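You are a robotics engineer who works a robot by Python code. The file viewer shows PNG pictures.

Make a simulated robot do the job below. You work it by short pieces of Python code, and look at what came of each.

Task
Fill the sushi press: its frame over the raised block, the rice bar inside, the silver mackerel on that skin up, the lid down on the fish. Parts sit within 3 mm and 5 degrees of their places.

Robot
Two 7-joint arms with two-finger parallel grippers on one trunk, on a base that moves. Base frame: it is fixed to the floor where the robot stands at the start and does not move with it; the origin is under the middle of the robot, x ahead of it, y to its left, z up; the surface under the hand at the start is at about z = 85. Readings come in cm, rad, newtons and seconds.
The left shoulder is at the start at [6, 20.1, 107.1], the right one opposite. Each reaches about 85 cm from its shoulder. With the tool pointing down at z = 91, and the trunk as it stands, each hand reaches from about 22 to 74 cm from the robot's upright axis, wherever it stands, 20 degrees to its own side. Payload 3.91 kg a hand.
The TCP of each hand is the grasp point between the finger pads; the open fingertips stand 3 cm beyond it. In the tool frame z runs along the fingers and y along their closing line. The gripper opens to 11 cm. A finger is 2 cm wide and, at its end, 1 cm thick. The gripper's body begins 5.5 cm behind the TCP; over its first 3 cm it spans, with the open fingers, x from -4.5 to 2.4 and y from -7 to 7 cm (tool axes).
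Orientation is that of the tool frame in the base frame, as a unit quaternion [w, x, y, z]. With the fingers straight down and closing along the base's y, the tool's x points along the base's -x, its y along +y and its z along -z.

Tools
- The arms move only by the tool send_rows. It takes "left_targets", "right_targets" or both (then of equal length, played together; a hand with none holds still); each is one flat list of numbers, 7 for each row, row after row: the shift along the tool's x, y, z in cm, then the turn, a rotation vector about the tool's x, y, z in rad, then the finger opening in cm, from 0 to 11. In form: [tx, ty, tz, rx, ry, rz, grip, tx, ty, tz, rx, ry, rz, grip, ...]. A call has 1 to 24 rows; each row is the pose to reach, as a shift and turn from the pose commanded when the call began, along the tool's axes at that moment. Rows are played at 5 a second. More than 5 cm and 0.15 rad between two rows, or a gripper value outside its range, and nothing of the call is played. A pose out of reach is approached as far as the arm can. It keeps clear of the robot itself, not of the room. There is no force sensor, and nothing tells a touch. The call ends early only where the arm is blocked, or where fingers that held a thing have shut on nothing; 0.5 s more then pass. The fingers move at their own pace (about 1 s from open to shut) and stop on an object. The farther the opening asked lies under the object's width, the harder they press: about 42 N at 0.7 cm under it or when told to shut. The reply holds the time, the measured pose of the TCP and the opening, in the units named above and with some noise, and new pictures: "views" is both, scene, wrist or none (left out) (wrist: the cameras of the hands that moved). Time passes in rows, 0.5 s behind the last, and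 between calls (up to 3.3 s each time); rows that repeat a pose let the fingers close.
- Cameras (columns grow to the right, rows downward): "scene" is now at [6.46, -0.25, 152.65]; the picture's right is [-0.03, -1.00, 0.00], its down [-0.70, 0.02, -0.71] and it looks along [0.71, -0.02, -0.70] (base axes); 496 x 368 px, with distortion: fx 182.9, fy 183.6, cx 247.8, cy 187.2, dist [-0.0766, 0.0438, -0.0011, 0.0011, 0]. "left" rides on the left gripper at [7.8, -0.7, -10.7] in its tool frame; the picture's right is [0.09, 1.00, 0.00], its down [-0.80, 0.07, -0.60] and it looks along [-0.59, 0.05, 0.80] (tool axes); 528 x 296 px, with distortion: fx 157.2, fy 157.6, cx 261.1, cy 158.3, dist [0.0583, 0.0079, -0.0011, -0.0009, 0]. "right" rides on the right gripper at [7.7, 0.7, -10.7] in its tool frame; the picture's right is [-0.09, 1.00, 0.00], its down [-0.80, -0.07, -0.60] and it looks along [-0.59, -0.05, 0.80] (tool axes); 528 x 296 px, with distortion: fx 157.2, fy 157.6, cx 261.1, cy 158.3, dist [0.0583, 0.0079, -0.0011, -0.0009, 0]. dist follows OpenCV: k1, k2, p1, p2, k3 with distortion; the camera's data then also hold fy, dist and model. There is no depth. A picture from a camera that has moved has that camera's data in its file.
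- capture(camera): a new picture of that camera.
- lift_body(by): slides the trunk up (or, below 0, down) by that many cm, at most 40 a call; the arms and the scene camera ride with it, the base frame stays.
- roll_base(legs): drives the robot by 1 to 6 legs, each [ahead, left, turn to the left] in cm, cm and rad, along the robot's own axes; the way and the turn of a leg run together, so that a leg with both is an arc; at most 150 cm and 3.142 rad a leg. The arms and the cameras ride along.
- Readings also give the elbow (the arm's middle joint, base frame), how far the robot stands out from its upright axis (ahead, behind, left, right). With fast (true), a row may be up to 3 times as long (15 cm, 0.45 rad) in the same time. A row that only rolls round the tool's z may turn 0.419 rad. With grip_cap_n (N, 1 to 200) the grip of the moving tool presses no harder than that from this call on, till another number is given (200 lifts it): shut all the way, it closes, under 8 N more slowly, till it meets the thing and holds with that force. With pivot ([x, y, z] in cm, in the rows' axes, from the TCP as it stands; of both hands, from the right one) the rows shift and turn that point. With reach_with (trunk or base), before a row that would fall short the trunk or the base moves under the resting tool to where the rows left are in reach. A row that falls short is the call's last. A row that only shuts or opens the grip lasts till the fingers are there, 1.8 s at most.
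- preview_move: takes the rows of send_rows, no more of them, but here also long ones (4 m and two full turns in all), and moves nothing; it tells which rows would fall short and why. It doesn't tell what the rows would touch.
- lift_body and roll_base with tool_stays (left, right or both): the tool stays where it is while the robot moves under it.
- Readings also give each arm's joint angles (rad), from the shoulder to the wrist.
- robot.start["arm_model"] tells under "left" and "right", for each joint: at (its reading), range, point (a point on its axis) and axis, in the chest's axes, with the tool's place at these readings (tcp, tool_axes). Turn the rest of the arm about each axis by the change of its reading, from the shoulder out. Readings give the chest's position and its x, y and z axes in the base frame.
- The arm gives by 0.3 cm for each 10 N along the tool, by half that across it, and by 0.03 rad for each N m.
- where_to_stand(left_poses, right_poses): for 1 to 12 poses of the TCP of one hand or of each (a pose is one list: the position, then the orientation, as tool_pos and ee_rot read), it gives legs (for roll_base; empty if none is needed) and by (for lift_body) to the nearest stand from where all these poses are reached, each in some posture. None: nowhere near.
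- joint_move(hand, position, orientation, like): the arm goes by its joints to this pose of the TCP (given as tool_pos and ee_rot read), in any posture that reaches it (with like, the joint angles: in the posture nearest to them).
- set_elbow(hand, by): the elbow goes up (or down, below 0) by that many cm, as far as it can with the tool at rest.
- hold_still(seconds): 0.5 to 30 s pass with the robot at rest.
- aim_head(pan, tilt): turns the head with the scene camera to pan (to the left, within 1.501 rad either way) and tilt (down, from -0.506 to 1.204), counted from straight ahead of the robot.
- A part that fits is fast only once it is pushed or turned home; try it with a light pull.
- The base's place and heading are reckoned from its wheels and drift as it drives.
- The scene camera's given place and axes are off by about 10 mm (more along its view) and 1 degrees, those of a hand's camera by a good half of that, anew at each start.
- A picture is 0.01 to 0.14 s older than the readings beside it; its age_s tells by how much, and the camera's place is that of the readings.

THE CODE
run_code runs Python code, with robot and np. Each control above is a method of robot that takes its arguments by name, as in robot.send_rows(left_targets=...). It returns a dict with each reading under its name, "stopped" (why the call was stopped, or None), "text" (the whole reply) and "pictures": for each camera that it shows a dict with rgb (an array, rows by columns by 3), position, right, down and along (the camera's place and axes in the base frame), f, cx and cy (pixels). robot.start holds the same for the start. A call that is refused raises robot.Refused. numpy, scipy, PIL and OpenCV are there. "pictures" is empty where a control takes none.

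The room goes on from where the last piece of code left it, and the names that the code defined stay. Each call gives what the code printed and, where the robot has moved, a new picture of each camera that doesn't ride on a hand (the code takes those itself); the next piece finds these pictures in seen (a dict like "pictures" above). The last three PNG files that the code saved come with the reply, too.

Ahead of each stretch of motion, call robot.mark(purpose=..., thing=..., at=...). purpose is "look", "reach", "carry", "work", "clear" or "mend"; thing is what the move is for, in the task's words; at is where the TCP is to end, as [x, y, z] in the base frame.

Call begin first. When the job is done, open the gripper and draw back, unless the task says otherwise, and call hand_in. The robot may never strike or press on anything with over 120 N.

Request:
begin()

```text
The code runs in /workdir/runs/start0.
time_s: 0.0
left_tool_pos: [40.08, 19.39, 111.71]
left_ee_rot: [-0.001, 0.0, 1.0, 0.0]
left_finger_gap: 11.01
left_joint angles: [-0.278, 0.169, -0.009, 1.728, -0.344, 1.354, 0.361]
left_elbow: [11.54, 29.98, 139.08]
right_tool_pos: [41.39, -16.66, 113.62]
right_ee_rot: [-0.001, 0.0, 1.0, -0.001]
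right_finger_gap: 11.0
right_joint angles: [-0.197, 0.222, 0.173, 1.637, -0.367, 1.428, 0.449]
right_elbow: [13.42, -30.17, 138.54]
trunk travel left (down, up): [-51.5, 7.5]
robot x, y, heading: [0.24, -0.23, 0.004]
stands out: [46.3, 28.7, 37.1, 37.3]
chest position: [0.1, 0.06, 107.02]
chest axes: [[1.0, 0.0, -0.0014], [0.0, 1.0, 0.0], [0.0014, 0.0, 1.0]]
head pan, tilt: [-0.028, 0.777]
at 0 s; pictures: scene
```

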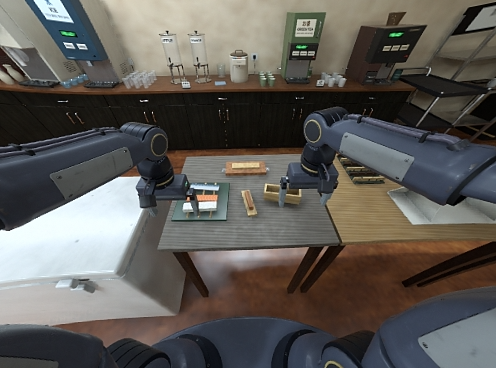

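```python
from PIL import Image
import cv2, json
print({k:v for k,v in robot.start.items() if k not in('pictures','text')})
P={}
for c in ['scene','left','right']:
    r=robot.capture(camera=c)
    p=r['pictures'][c]; P[c]=p
    print(c,{k:v for k,v in p.items() if k!='rgb'})
def save(p,name,box=None,s=3):
    im=Image.fromarray(np.array(p['rgb']).astype(np.uint8))
    if box: im=im.crop(box)
    im=im.resize((int(im.width*s),int(im.height*s)),Image.BICUBIC); im.save(name)
save(P['scene'],'s.png',(150,140,350,260),7)
save(P['left'],'l.png');save(P['right'],'r.png')
```

```text
{'stopped': None, 'time_s': 0.0, 'left_tool_pos': [40.08, 19.39, 111.71], 'left_ee_rot': [-0.001, 0.0, 1.0, 0.0], 'left_finger_gap': 11.01, 'left_joint angles': [-0.278, 0.169, -0.009, 1.728, -0.344, 1.354, 0.361], 'left_elbow': [11.54, 29.98, 139.08], 'right_tool_pos': [41.39, -16.66, 113.62], 'right_ee_rot': [-0.001, 0.0, 1.0, -0.001], 'right_finger_gap': 11.0, 'right_joint angles': [-0.197, 0.222, 0.173, 1.637, -0.367, 1.428, 0.449], 'right_elbow': [13.42, -30.17, 138.54], 'trunk travel left (down, up)': [-51.5, 7.5], 'robot x, y, heading': [0.24, -0.23, 0.004], 'stands out': [46.3, 28.7, 37.1, 37.3], 'chest position': [0.1, 0.06, 107.02], 'chest axes': [[1.0, 0.0, -0.0014], [0.0, 1.0, 0.0], [0.0014, 0.0, 1.0]], 'head pan, tilt': [-0.028, 0.777], 'arm_model': {'left': {'at': [-0.27751, 0.16947, -0.00908, 1.72718, -0.344, 1.35385, 0.36163], 'range': [[-2.25147, 2.25147], [-1.46608, 2.05949], [-2.56563, 2.56563], [0.03491, 2.6529], [-2.86234, 2.86234], [-2.00713, 2.00713], [-3.00197, 3.00197]], 'point': [[5.87, 14.62, -15.09], [5.85, 20.14, 0.03], [7.48, 23.12, 9.58], [11.28, 30.09, 31.87], [20.41, 26.64, 29.74], [39.8, 19.31, 25.21], [39.81, 19.31, 18.21]], 'axis': [[-0.0014, 0.3429, 0.9394], [0.2744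, 0.9034, -0.3294], [-0.1609, -0.2945, -0.942], [0.2658, 0.9062, -0.3288], [-0.9138, 0.3455, 0.2135], [0.3538, 0.9353, 0.0008], [-0.002, -0.0001, 1.0]], 'slides': [False, False, False, False, False, False, False], 'tcp': [39.84, 19.31, 4.71], 'tool_axes': [[-1.0, -0.0001, -0.002], [-0.0001, 1.0, 0.0001], [0.002, 0.0001, -1.0]]}, 'right': {'at': [-0.19792, 0.22113, 0.17244, 1.6366, -0.36722, 1.4282, 0.44785], 'range': [[-2.25147, 2.25147], [-1.46608, 2.05949], [-2.56563, 2.56563], [0.03491, 2.6529], [-2.86234, 2.86234], [-2.00713, 2.00713], [-3.00197, 3.00197]], 'point': [[5.87, -14.63, -15.09], [5.85, -20.14, 0.03], [8.01, -23.13, 9.48], [13.07, -30.08, 31.52], [21.98, -25.81, 30.12], [40.93, -16.73, 27.14], [40.94, -16.73, 20.14]], 'axis': [[0.0014, 0.3429, -0.9394], [-0.1971, 0.921, 0.336], [0.2138, -0.2941, 0.9316], [-0.3583, 0.8636, 0.3548], [0.8928, 0.428, -0.1403], [-0.4324, 0.9017, -0.0006], [0.0019, 0.0002, -1.0]], 'slides': [False, False, False, False, False, False, False], 'tcp': [40.97, -16.73, 6.64], 'tool_axes': [[-1.0, 0.0007, -0.0019], [0.0007, 1.0, 0.0002], [0.0019, 0.0002, -1.0]]}}}
scene {'position': array([  6.46,  -0.25, 152.65]), 'right': array([-2.800e-02, -9.996e-01,  1.000e-04]), 'down': array([-0.7016,  0.0196, -0.7123]), 'along': array([ 0.712 , -0.02  , -0.7019]), 'f': 182.9, 'cx': 247.8, 'cy': 187.2, 'fy': 183.6, 'dist': array([-0.0766,  0.0438, -0.0011,  0.0011,  0.    ]), 'model': 'radial', 'age_s': 0.08}
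left {'position': array([ 32.32,  18.66, 122.56]), 'right': array([-9.020e-02,  9.959e-01,  4.000e-04]), 'down': array([0.8016, 0.0723, 0.5934]), 'along': array([ 0.591 ,  0.0537, -0.8049]), 'f': 157.2, 'cx': 261.1, 'cy': 158.3, 'fy': 157.6, 'dist': array([ 0.0583,  0.0079, -0.0011, -0.0009,  0.    ]), 'model': 'radial', 'age_s': 0.091}
right {'position': array([ 33.52, -16.04, 124.45]), 'right': array([0.0902, 0.996 , 0.0016]), 'down': array([ 0.8011, -0.0734,  0.5939]), 'along': array([ 0.5917, -0.0523, -0.8045]), 'f': 157.2, 'cx': 261.1, 'cy': 158.3, 'fy': 157.6, 'dist': array([ 0.0583,  0.0079, -0.0011, -0.0009,  0.    ]), 'model': 'radial', 'age_s': 0.101}
at 0 s; pictures: s.png, l.png, r.png
```

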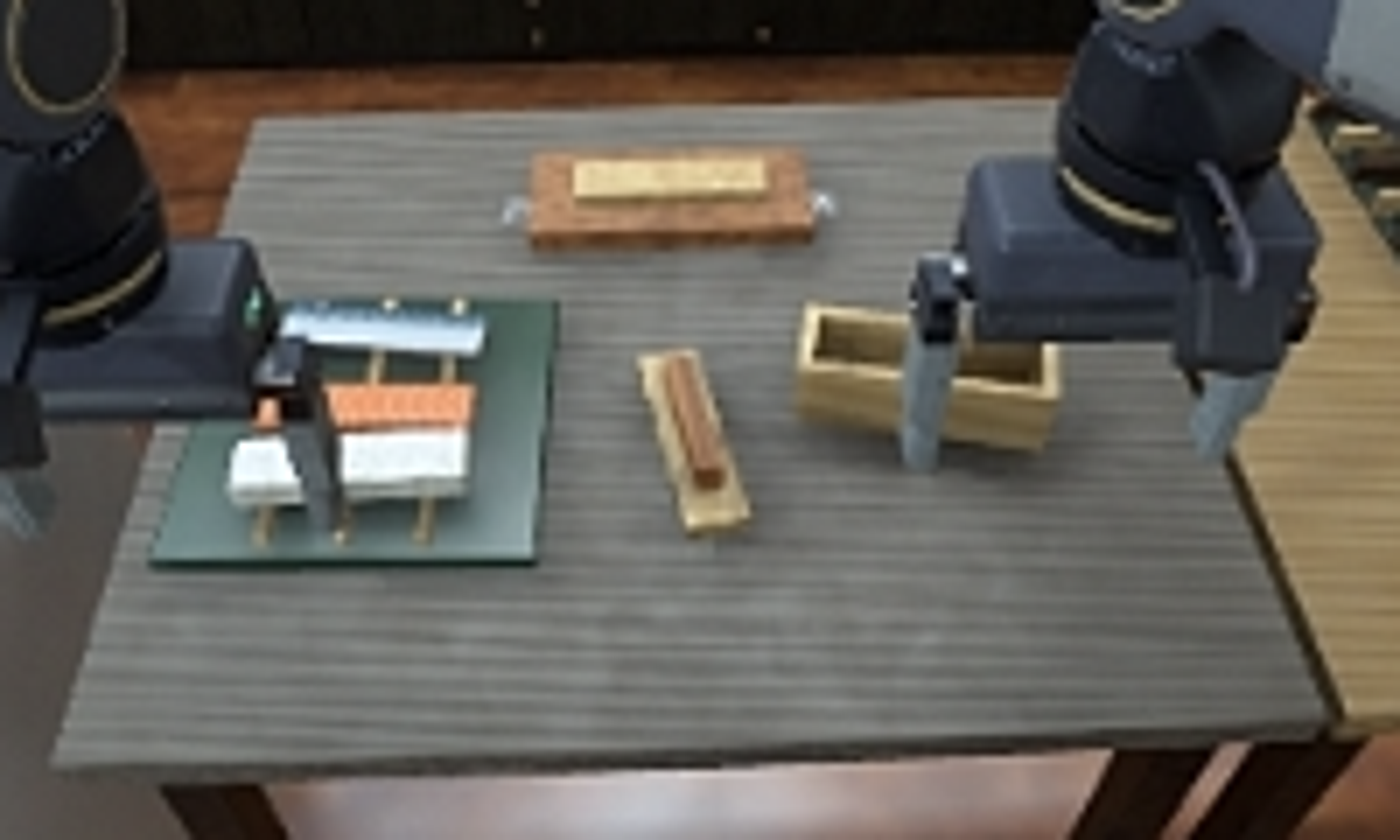

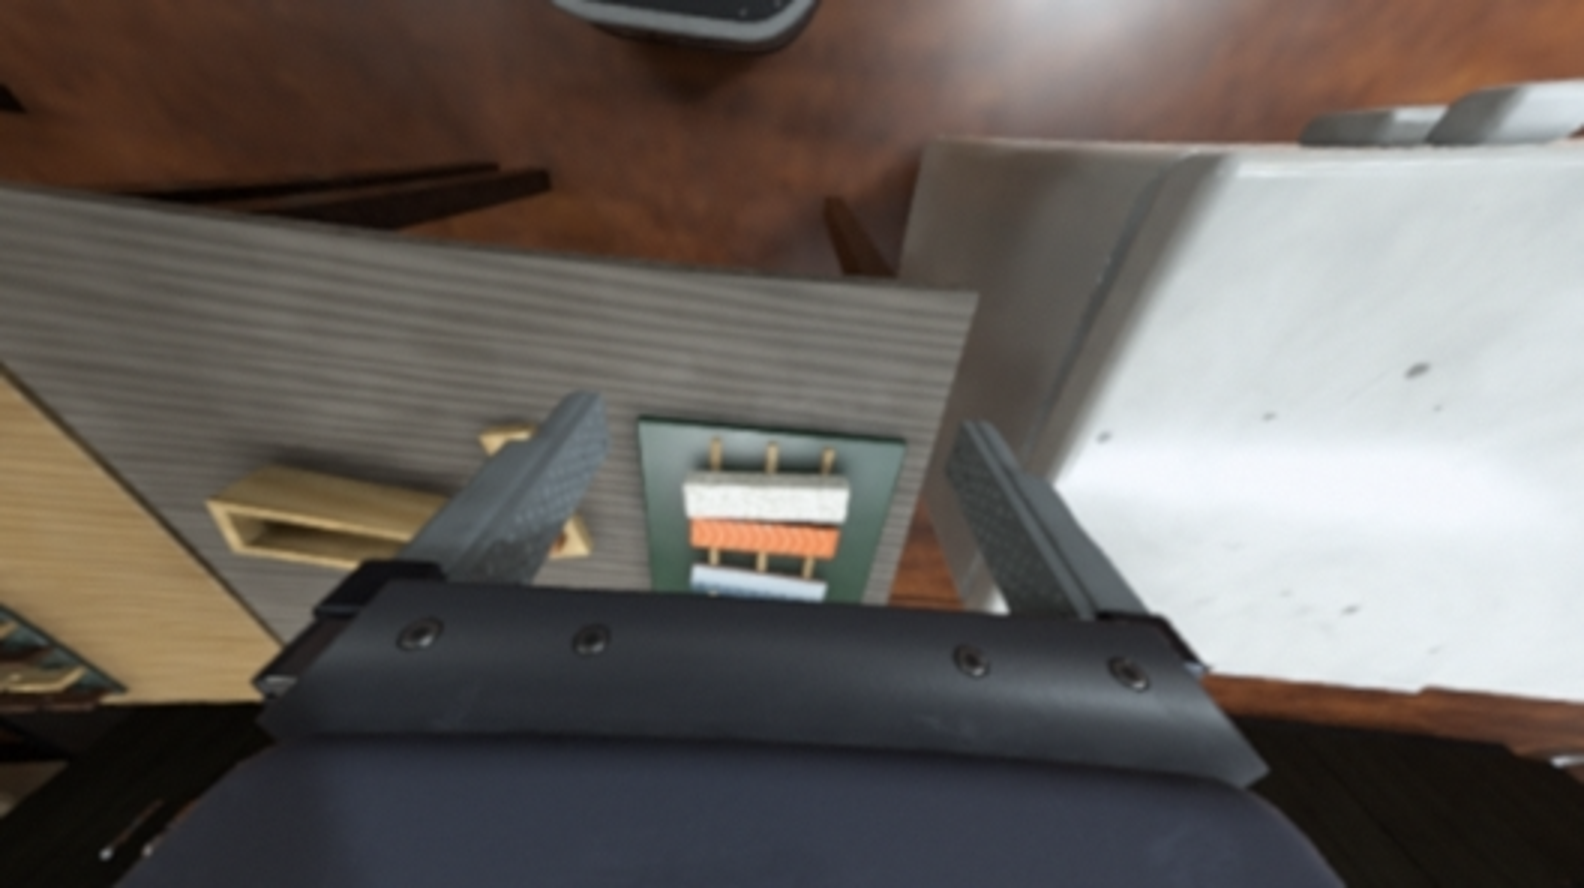

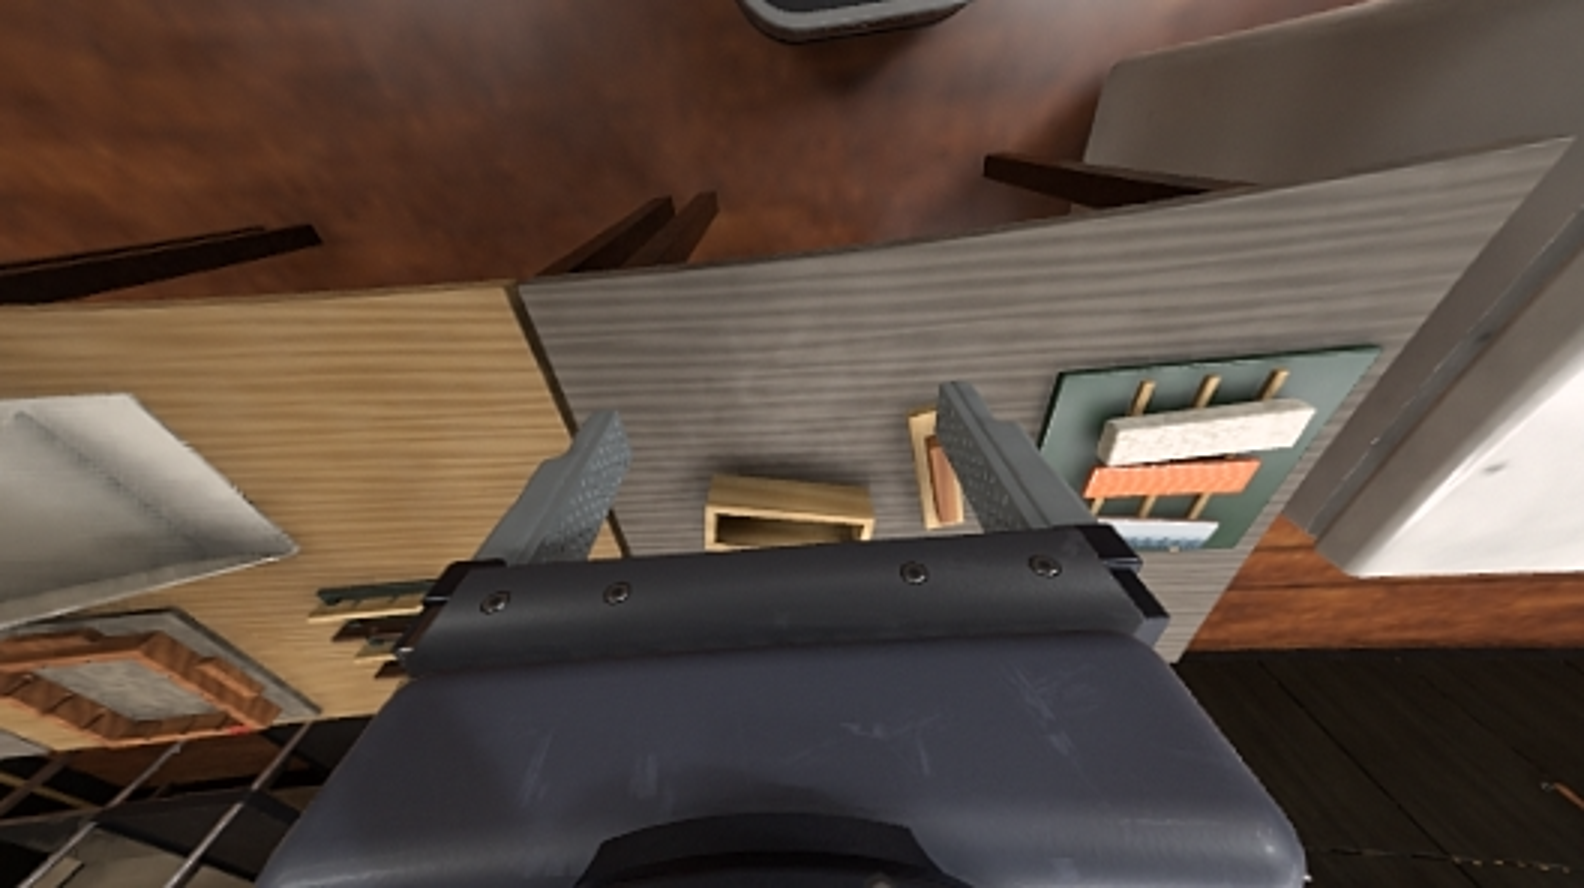

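```python
from scipy.spatial.transform import Rotation as Rot
from PIL import ImageDraw
def Kof(p): return np.array([[p['f'],0,p['cx']],[0,p['fy'],p['cy']],[0,0,1.]])
def Rof(p): return np.array([p['right'],p['down'],p['along']],float).T
def ray(p,uv):
    u=cv2.undistortPointsIter(np.array([[uv]],float),Kof(p),np.array(p['dist'],float),None,None,(3,100,1e-9))[0,0]
    d=Rof(p)@np.array([u[0],u[1],1]); return d/np.linalg.norm(d)
def onz(p,uv,z):
    d=ray(p,uv); o=np.array(p['position']); return o+d*(z-o[2])/d[2]
def proj(p,X):
    X=np.atleast_2d(np.array(X,float)); c=(X-np.array(p['position']))@Rof(p)
    x=c[:,0]/c[:,2]; y=c[:,1]/c[:,2]; k1,k2,p1,p2,k3=p['dist']; r2=x*x+y*y
    g=1+k1*r2+k2*r2**2+k3*r2**3
    xd=x*g+2*p1*x*y+p2*(r2+2*x*x); yd=y*g+p1*(r2+2*y*y)+2*p2*x*y
    return np.stack([p['f']*xd+p['cx'],p['fy']*yd+p['cy']],1)
def tri(obs):
    A=np.zeros((3,3));b=np.zeros(3)
    for p,uv in obs:
        d=ray(p,uv);M=np.eye(3)-np.outer(d,d);A+=M;b+=M@np.array(p['position'])
    X=np.linalg.solve(A,b)
    return X,[np.round(proj(p,X)[0]-uv,1) for p,uv in obs]
def cap(c,n=6):
    ps=[robot.capture(camera=c)['pictures'][c] for i in range(n)]
    p=dict(ps[-1]); p['rgb']=np.mean([np.array(q['rgb'],float) for q in ps],0)
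    for k in['position','right','down','along']: p[k]=np.mean([q[k] for q in ps],0)
    return p
def zoom(p,name,box,s=8,step=10,lines=None,pts=None):
    x0,y0,x1,y1=box
    a=np.clip(np.array(p['rgb']),0,255).astype(np.uint8)[y0:y1,x0:x1]
    im=Image.fromarray(a).resize(((x1-x0)*s,(y1-y0)*s),Image.BICUBIC); d=ImageDraw.Draw(im)
    T=lambda u,v:((u-x0+.5)*s,(v-y0+.5)*s)
    for u in range(-(-x0//step)*step,x1,step):
        d.line([T(u,y0-.5),T(u,y0+.5)],fill=(255,255,0)); d.text((T(u,0)[0]+2,8),str(u),fill=(255,255,0))
        for v in range(-(-y0//step)*step,y1,step):
            a_,b_=T(u,v); d.ellipse([a_-1,b_-1,a_+1,b_+1],fill=(255,0,255))
    for v in range(-(-y0//step)*step,y1,step):
        d.text((2,T(0,v)[1]-5),str(v),fill=(255,255,0))
    for L in lines or []:
        L=np.array(L,float)
        for i in range(len(L)-1):
            q=proj(p,np.linspace(L[i],L[i+1],8)); d.line([T(*w) for w in q],fill=(0,255,0))
    for X in pts or []:
        a_,b_=T(*proj(p,X)[0]); d.ellipse([a_-3,b_-3,a_+3,b_+3],outline=(255,0,0))
    im.save(name)
S0=cap('scene',10);L0=cap('left',8);R0=cap('right',8)
zoom(S0,'a.png',(215,152,310,222),14)
zoom(L0,'b.png',(60,125,310,205),7)
zoom(R0,'c.png',(225,105,470,195),7)
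for n,uv in dict(base=(245,166),lid=(249,202),frame=(283,195),rice=(200,206),mack=(205,186),fl=(157,249),fr=(340,243),bl=(186,157)).items(): print(n,onz(S0,uv,85).round(1))
```

```text
base [93.1 -1.  85. ]
lid [64.8 -2.5 85. ]
frame [ 69.  -19.8  85. ]
rice [62.9 21.1 85. ]
mack [76.6 20.6 85. ]
fl [41.  35.1 85. ]
fr [ 41.6 -39.   85. ]
bl [103.6  36.6  85. ]
at 0 s; pictures: a.png, b.png, c.png
```

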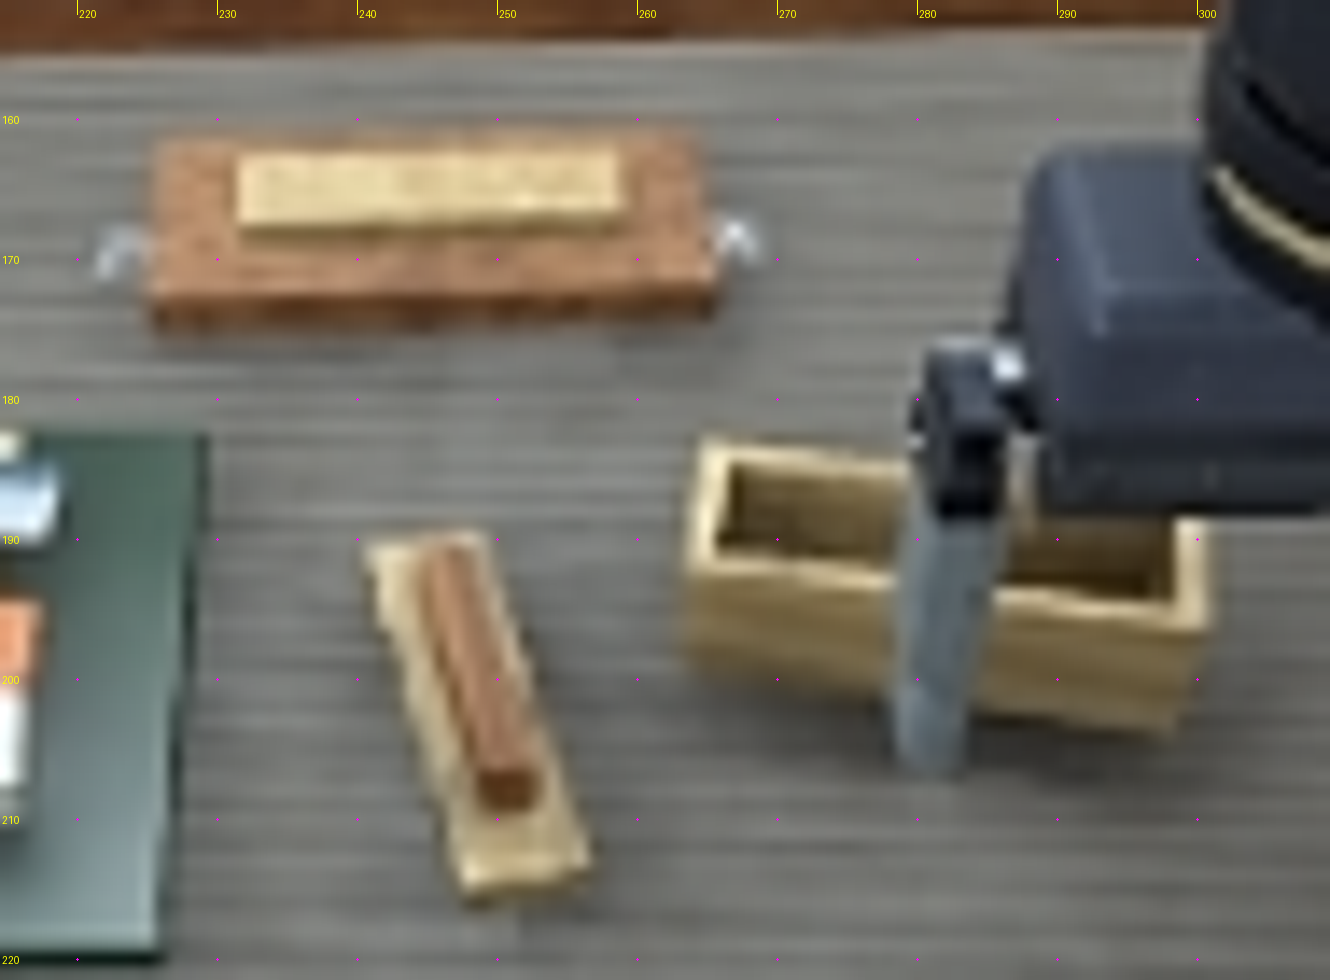

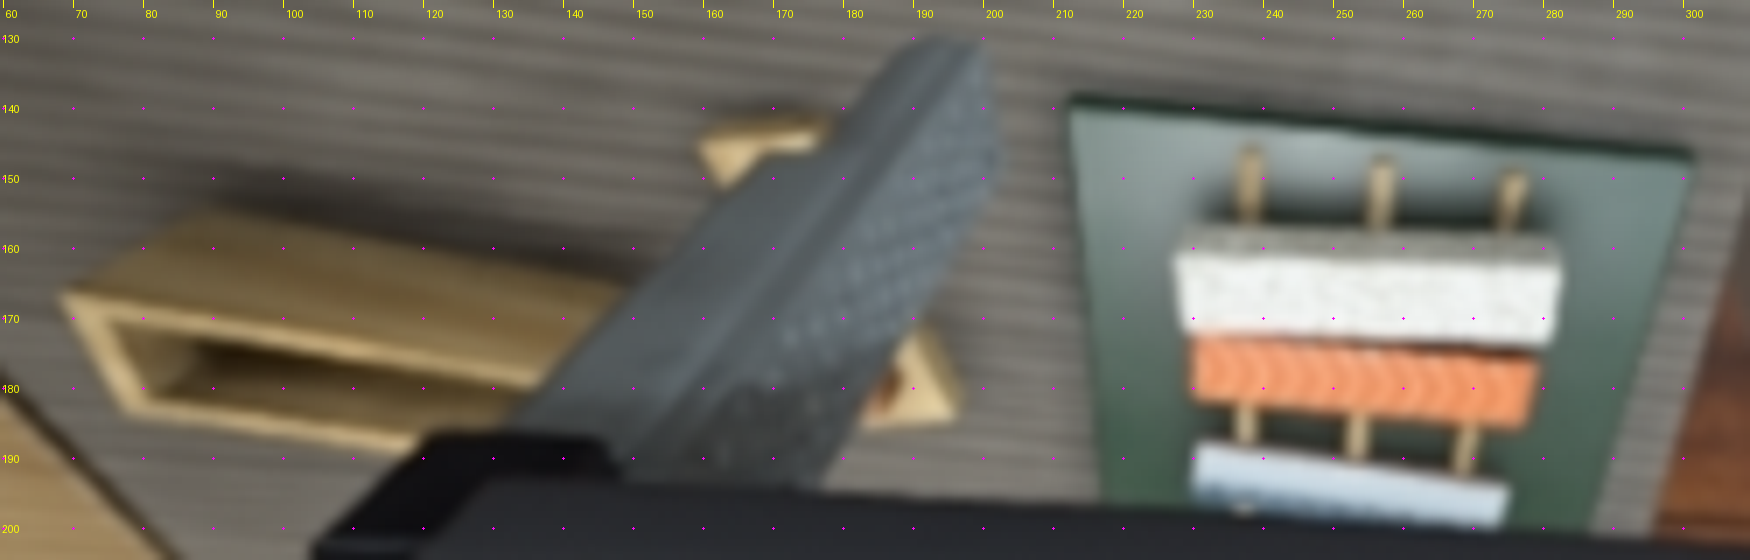

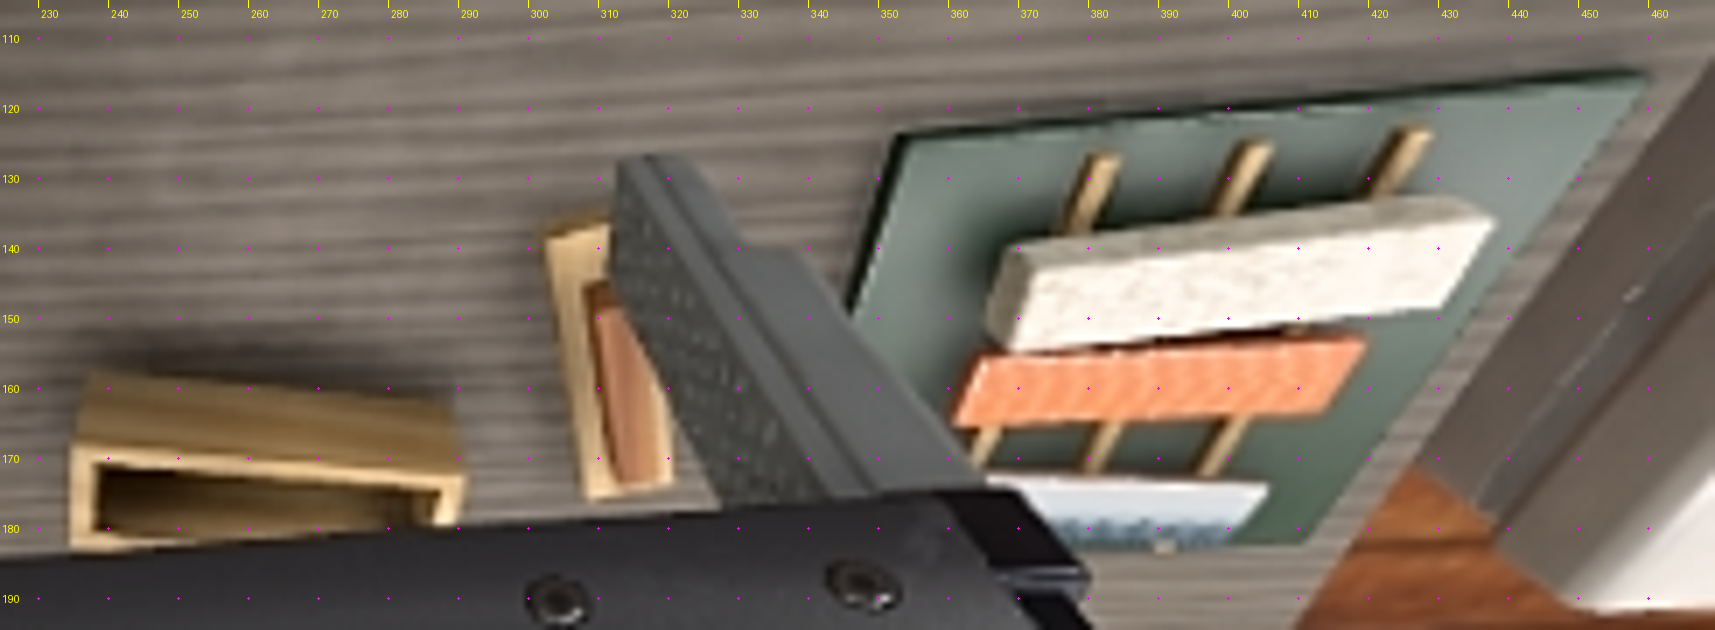

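```python
T={'brd_nr':[(L0,(212.3,140)),(R0,(353.5,124.8)),(S0,(226.2,219.2))],
'brd_nl':[(L0,(301.5,147.8)),(R0,(459.8,115.8)),(S0,(171.3,219.8))],
'rice_nr':[(L0,(227.3,160.8)),(R0,(372.3,143.3))],
'rice_nl':[(L0,(282.7,162.6)),(R0,(438.3,135.8))],
'rice_fr':[(L0,(229,172)),(R0,(368.3,155))],
'rice_fl':[(L0,(281,174)),(R0,(430,148.3))],
'sal_fr':[(L0,(230,181.8)),(R0,(360.6,165.3))],
'sal_fl':[(L0,(277.5,185.5)),(R0,(413,163.3))],
'sal_nl':[(L0,(279.3,176)),(R0,(419.5,153.3))],
'mack_nl':[(L0,(275.2,194)),(R0,(405.8,173.7))],
'fr_nr':[(L0,(68.3,166.3)),(R0,(234.6,168.2)),(S0,(300.9,196.3))],
'fr_nr_b':[(L0,(88,154)),(R0,(237,157.5)),(S0,(298.3,204.2))],
'fr_nl':[(R0,(291,172.7)),(S0,(263.3,192))],
'fr_fr':[(L0,(77.5,183.5)),(R0,(234.5,183))],
'lid_nr':[(L0,(159.3,145.3)),(R0,(302.3,138.8)),(S0,(256.8,213))],
'lid_fl':[(L0,(196,184.4)),(R0,(320.7,174)),(S0,(240.5,190.3))],
'lid_fr':[(R0,(308.3,175.8)),(S0,(249,189.3))],
'tab_nl':[(L0,(325.5,97.5)),(R0,(523,46))]}
for k,o in T.items():
    X,e=tri(o); print(k,X.round(2),e, tri(o[:2])[0].round(2))
zoom(S0,'a.png',(160,172,240,232),16)
save(S0,'b.png')
```

```text
brd_nr [54.77  7.57 84.67] [array([ 0.8, -1.2]), array([1.7, 2.4]), array([1.2, 0.8])] [54.7   7.28 84.45]
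brd_nl [55.96 33.19 83.21] [array([ 1.5, -0.9]), array([1.2, 2.4]), array([1.3, 0.7])] [55.67 32.64 83.39]
rice_nr [59.05 11.71 87.6 ] [array([-0.1, -1.9]), array([0.3, 1.9])] [59.05 11.71 87.6 ]
rice_nl [58.94 27.27 86.78] [array([-0.1, -1.7]), array([0.4, 1.9])] [58.94 27.27 86.78]
rice_fr [63.1  12.03 87.49] [array([-0. , -2.1]), array([0.5, 2.1])] [63.1  12.03 87.49]
rice_fl [62.85 27.39 86.97] [array([-0.1, -2.4]), array([0.8, 2.6])] [62.85 27.39 86.97]
sal_fr [68.07 12.   86.27] [array([-0.1, -2.5]), array([0.7, 2.5])] [68.07 12.   86.27]
sal_fl [69.32 27.44 85.4 ] [array([-0.2, -2.3]), array([0.9, 2.4])] [69.32 27.44 85.4 ]
sal_nl [65.55 27.49 85.17] [array([-0.1, -1.7]), array([0.6, 1.9])] [65.55 27.49 85.17]
mack_nl [73.53 27.27 85.41] [array([-0.2, -2.2]), array([1. , 2.3])] [73.53 27.27 85.41]
fr_nr [ 63.06 -26.52  89.49] [array([-0.5, -1.1]), array([-0.2,  2.7]), array([-0.4,  1.1])] [ 62.79 -26.33  89.42]
fr_nr_b [ 62.72 -26.28  84.49] [array([-0.5, -1.3]), array([0. , 2.1]), array([-0.2,  0.7])] [ 62.58 -26.2   84.41]
fr_nl [67.41 -9.59 88.16] [array([0.4, 2.1]), array([0.2, 1.4])] [67.41 -9.59 88.16]
fr_fr [ 68.81 -27.51  89.44] [array([ 0.3, -2.1]), array([0.2, 1.8])] [ 68.81 -27.51  89.44]
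lid_nr [57.01 -6.12 85.86] [array([ 0.3, -1.3]), array([1.2, 2.3]), array([0.8, 0.7])] [56.99 -6.34 85.62]
lid_fl [71.62  1.09 85.48] [array([ 0.8, -1. ]), array([1.5, 2.6]), array([1.1, 1.1])] [71.45  0.79 85.24]
lid_fr [73.33 -2.83 84.04] [array([0.4, 2.3]), array([0.1, 1.5])] [73.33 -2.83 84.04]
tab_nl [42.3  35.64 81.64] [array([-0. , -0.1]), array([-0. ,  0.2])] [42.3  35.64 81.64]
at 0 s; pictures: a.png, b.png
```

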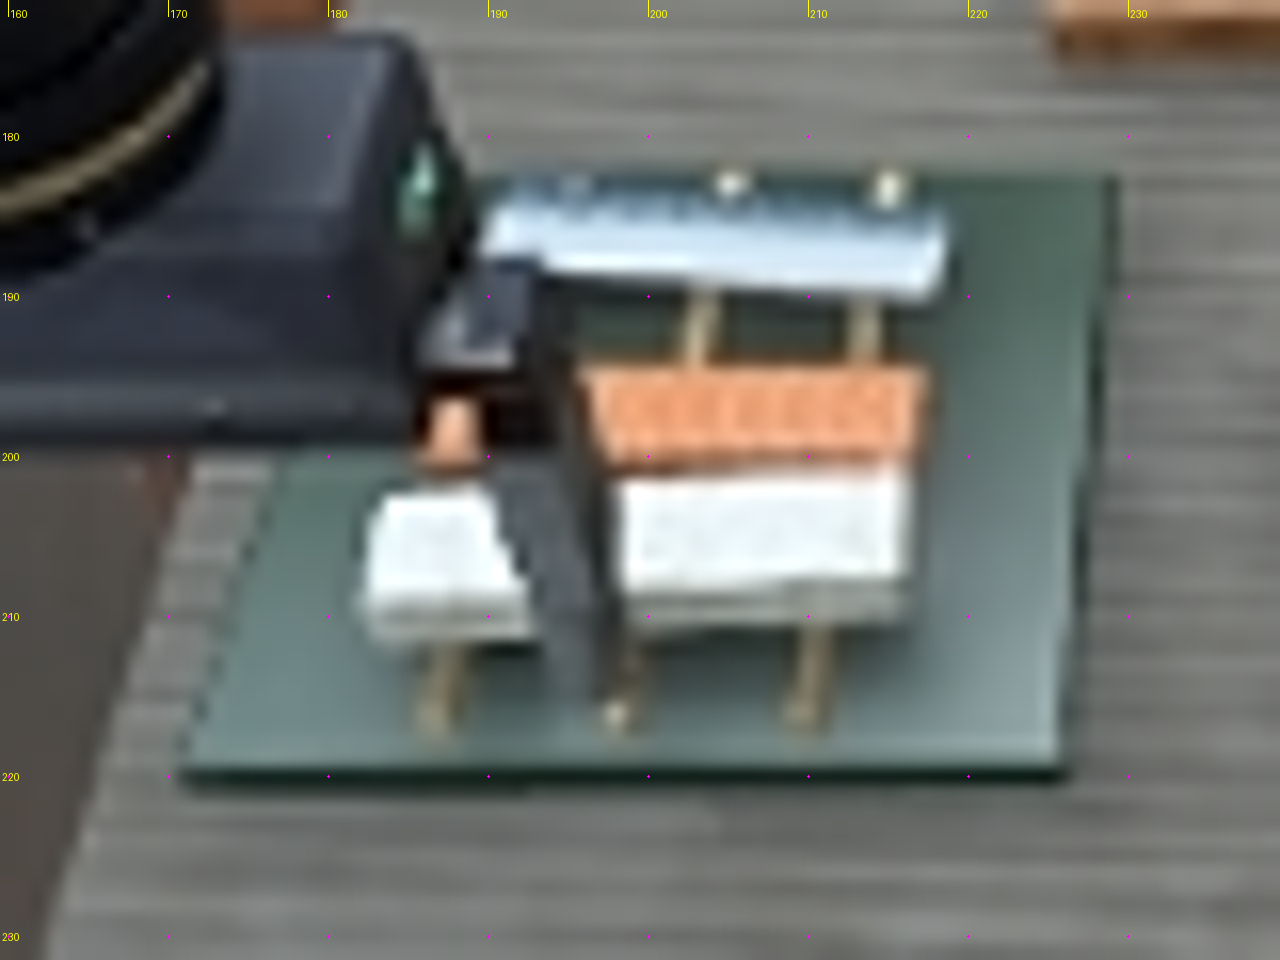

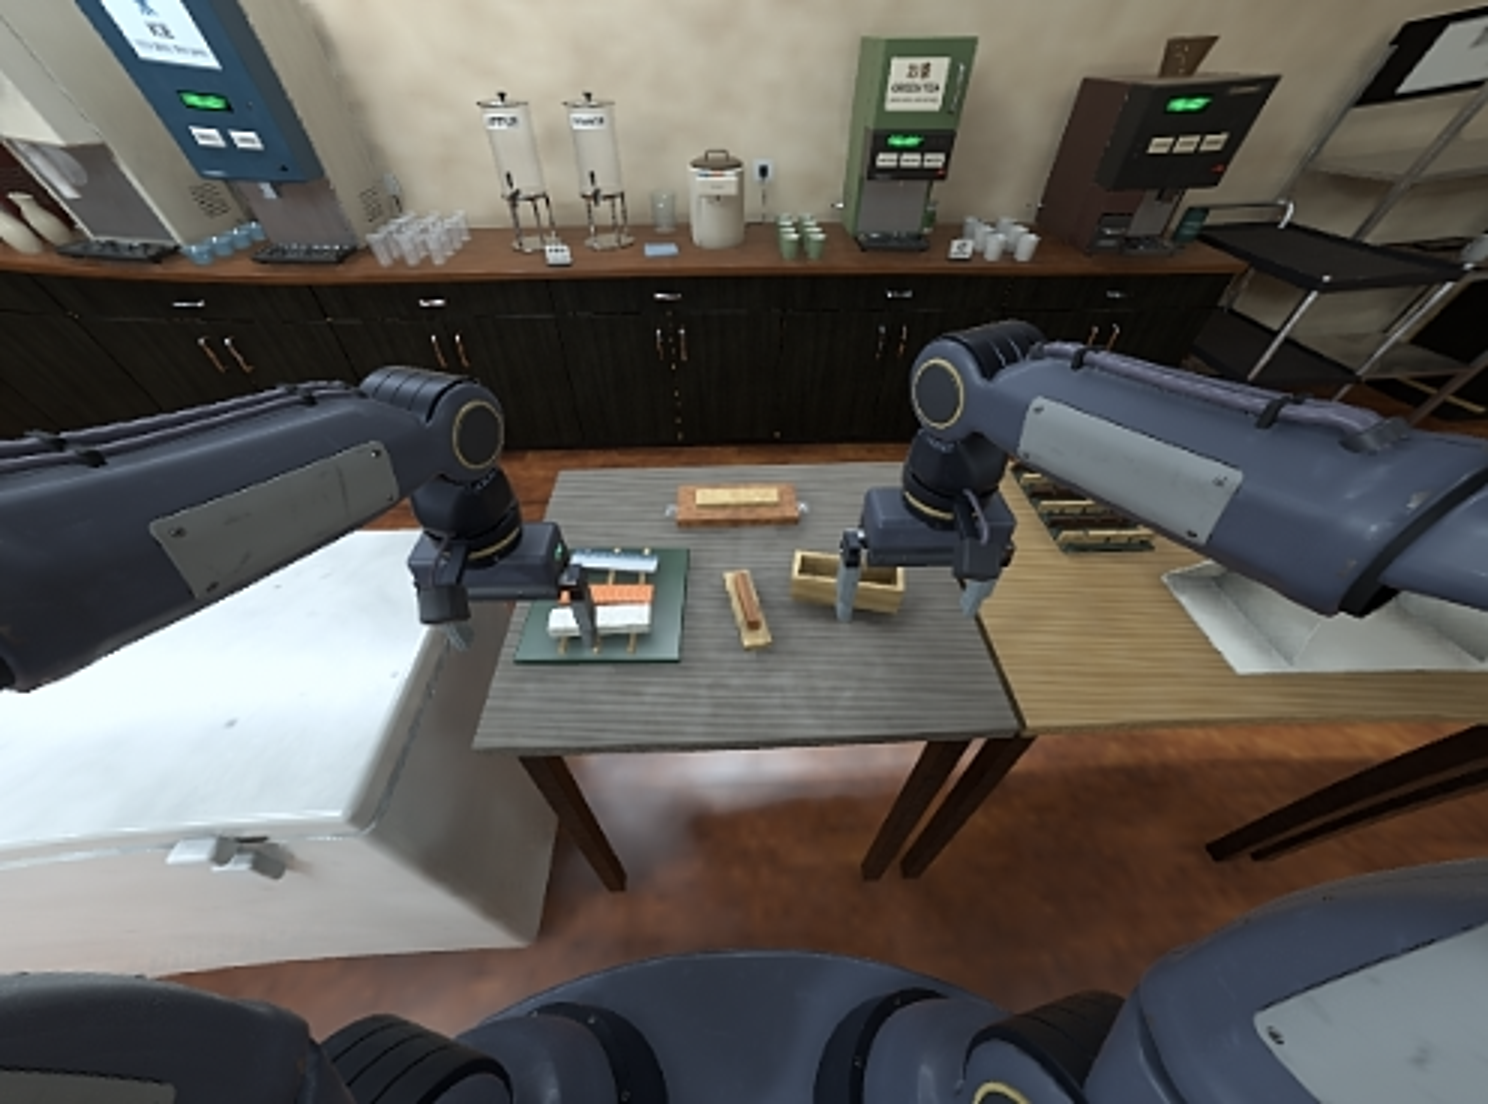

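```python
def Rdown(yaw_deg):  # yaw about base z from the start orientation
    return Rot.from_euler('z',yaw_deg,degrees=True)*Rot.from_quat([0,1,0,0])
def q_of(R): q=R.as_quat(); return [float(q[3]),float(q[0]),float(q[1]),float(q[2])]
def R_of(q): return Rot.from_quat([q[1],q[2],q[3],q[0]])
for z in (87,88): print([onz(S0,uv,z).round(1) for uv in[(231.5,162.3),(258.3,161.7),(259,166.8),(231.3,167.8)]])
print([onz(S0,uv,84.5).round(1) for uv in[(225.2,175.3),(265.6,174.4)]])
for yl,yr in[(-90,90),(90,-90)]:
    r=robot.where_to_stand(left_poses=[[89,-1,94]+q_of(Rdown(yl)),[89,-1,100]+q_of(Rdown(yl)),[61,19.5,90]+q_of(Rdown(yl))],right_poses=[[89,-1,92]+q_of(Rdown(yr)),[89,-1,100]+q_of(Rdown(yr)),[67,-18,90]+q_of(Rdown(yr-12))])
    print(r['text'])
print('base front',tri([(L0,(258,15)),(R0,(318,5))]), tri([(L0,(192,4)),(R0,(258,12))]))
for uv in[(205.5,296),(290.5,292.5),(178,314)]: print(onz(S0,uv,0).round(1))
```

```text
[array([94.3,  7. , 87. ]), array([94.4, -9. , 87. ]), array([89.6, -9. , 87. ]), array([89.1,  6.9, 87. ])]
[array([93. ,  6.9, 88. ]), array([93.1, -8.8, 88. ]), array([88.3, -8.9, 88. ]), array([87.8,  6.8, 88. ])]
[array([85.6, 10.4, 84.5]), array([ 85.7, -12.7,  84.5])]
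legs: None
by: None
legs: None
by: None
base front (array([23.33980597, 16.20209067,  1.96133941]), [array([-0. ,  0.7]), array([ 0.1, -0.6])]) (array([ 23.52012721, -16.5225927 ,   9.9239286 ]), [array([-0., -0.]), array([-0. ,  0.1])])
[45.6 30.6  0. ]
[ 46.3 -33.9   0. ]
[34.3 48.8  0. ]
at 0 s; pictures: scene
```

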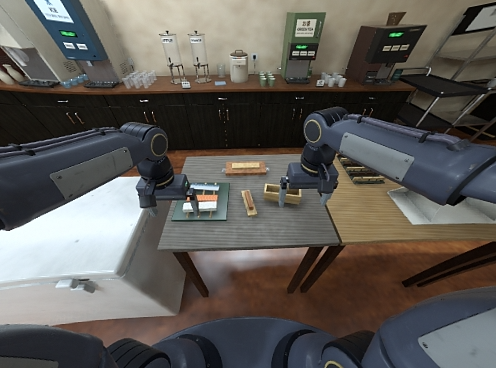

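```python
for hand in['left','right']:
  for yaw in(-90,0,90):
    for z in(93,100):
      r=robot.where_to_stand(**{hand+'_poses':[[90.5,-1,z]+q_of(Rdown(yaw))]})
      print(hand,yaw,z,r['legs'],r['by'])
from scipy.optimize import least_squares
AM=robot.start['arm_model']
def fk(hand,q):
    m=AM[hand];R=np.eye(3);t=np.zeros(3);pts=[]
    for i in range(7):
        a=np.array(m['axis'][i]);a/=np.linalg.norm(a);p=np.array(m['point'][i])
        pts.append(R@p+t)
        Ri=Rot.from_rotvec(a*(q[i]-m['at'][i])).as_matrix()
        t=R@(p-Ri@p)+t;R=R@Ri
    return R@np.array(m['tcp'])+t,R@np.array(m['tool_axes']).T,pts
def ik(hand,pos,R,q0=None):
    m=AM[hand];q0=np.array(m['at'] if q0 is None else q0);rg=np.array(m['range'])
    def f(q):
        p,M,_=fk(hand,q);return np.r_[p-pos,30*Rot.from_matrix(M@R.as_matrix().T).as_rotvec(),0.05*(q-q0)]
    s=least_squares(f,q0,bounds=(rg[:,0],rg[:,1]));return s.x,np.linalg.norm(s.fun[:6])
for dz in(-14,-20,-7):
  for x in(58,62,66,68,70,72):
    q,e=ik('left',np.array([x,-1,dz]),Rdown(-90));print(dz,x,q.round(2),round(e,2))
```

```text
left -90 93 [[30.0, 0.0, 0.0], [0.0, 0.0, -1.047]] -20.0
left -90 100 [[30.0, 0.0, 0.0], [0.0, 0.0, -1.047]] -20.0
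left 0 93 [[30.0, 0.0, 0.0], [0.0, 0.0, -1.047]] -20.0
left 0 100 [[30.0, 0.0, 0.0], [0.0, 0.0, -1.047]] -20.0
left 90 93 [[30.0, 0.0, 0.0], [0.0, 0.0, -1.047]] -20.0
left 90 100 [[30.0, 0.0, 0.0], [0.0, 0.0, -1.047]] -20.0
right -90 93 [[30.0, 0.0, 0.0], [0.0, 0.0, 0.524]] -20.0
right -90 100 [[30.0, 0.0, 0.0], [0.0, 0.0, 1.047]] -20.0
right 0 93 [[30.0, 0.0, 0.0], [0.0, 0.0, 0.524]] -20.0
right 0 100 [[30.0, 0.0, 0.0], [0.0, 0.0, 1.047]] -20.0
right 90 93 [[30.0, 0.0, 0.0], [0.0, 0.0, 0.524]] -20.0
right 90 100 [[30.0, 0.0, 0.0], [0.0, 0.0, 1.047]] -20.0
-14 58 [-0.29  1.11  0.24  1.03 -0.57  1.23 -0.9 ] 0.0
-14 62 [-0.3   1.23  0.2   0.76 -0.53  1.33 -1.01] 0.0
-14 66 [-0.33  1.43  0.11  0.34 -0.44  1.51 -1.16] 0.0
-14 68 [-0.34  1.57  0.02  0.03 -0.35  1.64 -1.24] 0.8
-14 70 [-0.33  1.57  0.03  0.03 -0.36  1.61 -1.25] 2.36
-14 72 [-0.32  1.57  0.05  0.03 -0.38  1.57 -1.25] 3.93
-20 58 [-0.26  1.2   0.23  1.05 -0.61  1.12 -0.88] 0.0
-20 62 [-0.27  1.31  0.2   0.79 -0.56  1.22 -1.  ] 0.0
-20 66 [-0.3   1.49  0.12  0.39 -0.46  1.39 -1.14] 0.0
-20 68 [-0.31  1.66  0.02  0.03 -0.35  1.55 -1.24] 0.54
-20 70 [-0.3   1.66  0.03  0.03 -0.36  1.52 -1.25] 2.11
-20 72 [-0.29  1.65  0.04  0.03 -0.38  1.49 -1.25] 3.68
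-7 58 [-0.33  1.04  0.24  0.95 -0.53  1.38 -0.94] 0.0
-7 62 [-0.35  1.17  0.19  0.66 -0.49  1.49 -1.05] 0.0
-7 66 [-0.39  1.47  0.02  0.03 -0.35  1.76 -1.23] 0.14
-7 68 [-0.37  1.47  0.03  0.03 -0.36  1.73 -1.24] 1.68
-7 70 [-0.36  1.47  0.04  0.03 -0.37  1.69 -1.25] 3.22
-7 72 [-0.35  1.48  0.05  0.03 -0.38  1.66 -1.25] 4.76
at 0 s; pictures: scene
```

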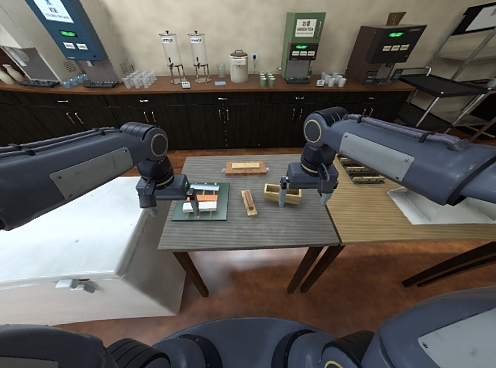

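```python
zoom(S0,'a.png',(140,230,360,368),6)
zoom(L0,'b.png',(160,0,340,110),7)
zoom(R0,'c.png',(160,0,420,110),6)
for uv in[(173,335),(200,324),(255,317),(300,320),(330,330)]: print(uv,[onz(S0,uv,z).round(1) for z in(85,91)])
for uv in[(157.5,249),(200,249),(250,248),(300,245.5),(339,243)]: print(onz(S0,uv,84.5).round(1))
```

```text
(173, 335) [array([13.6, 21.7, 85. ]), array([13. , 19.8, 91. ])]
(200, 324) [array([16.1, 14.1, 85. ]), array([15.2, 12.9, 91. ])]
(255, 317) [array([17.5, -2.8, 85. ]), array([16.5, -2.6, 91. ])]
(300, 320) [array([ 16.3, -16.7,  85. ]), array([ 15.4, -15.2,  91. ])]
(330, 330) [array([ 13.5, -25.1,  85. ]), array([ 12.9, -22.9,  91. ])]
[41.2 35.2 84.5]
[41.  17.9 84.5]
[41.1 -2.1 84.5]
[ 41.4 -22.4  84.5]
[ 41.9 -38.8  84.5]
at 0 s; pictures: a.png, b.png, c.png
```

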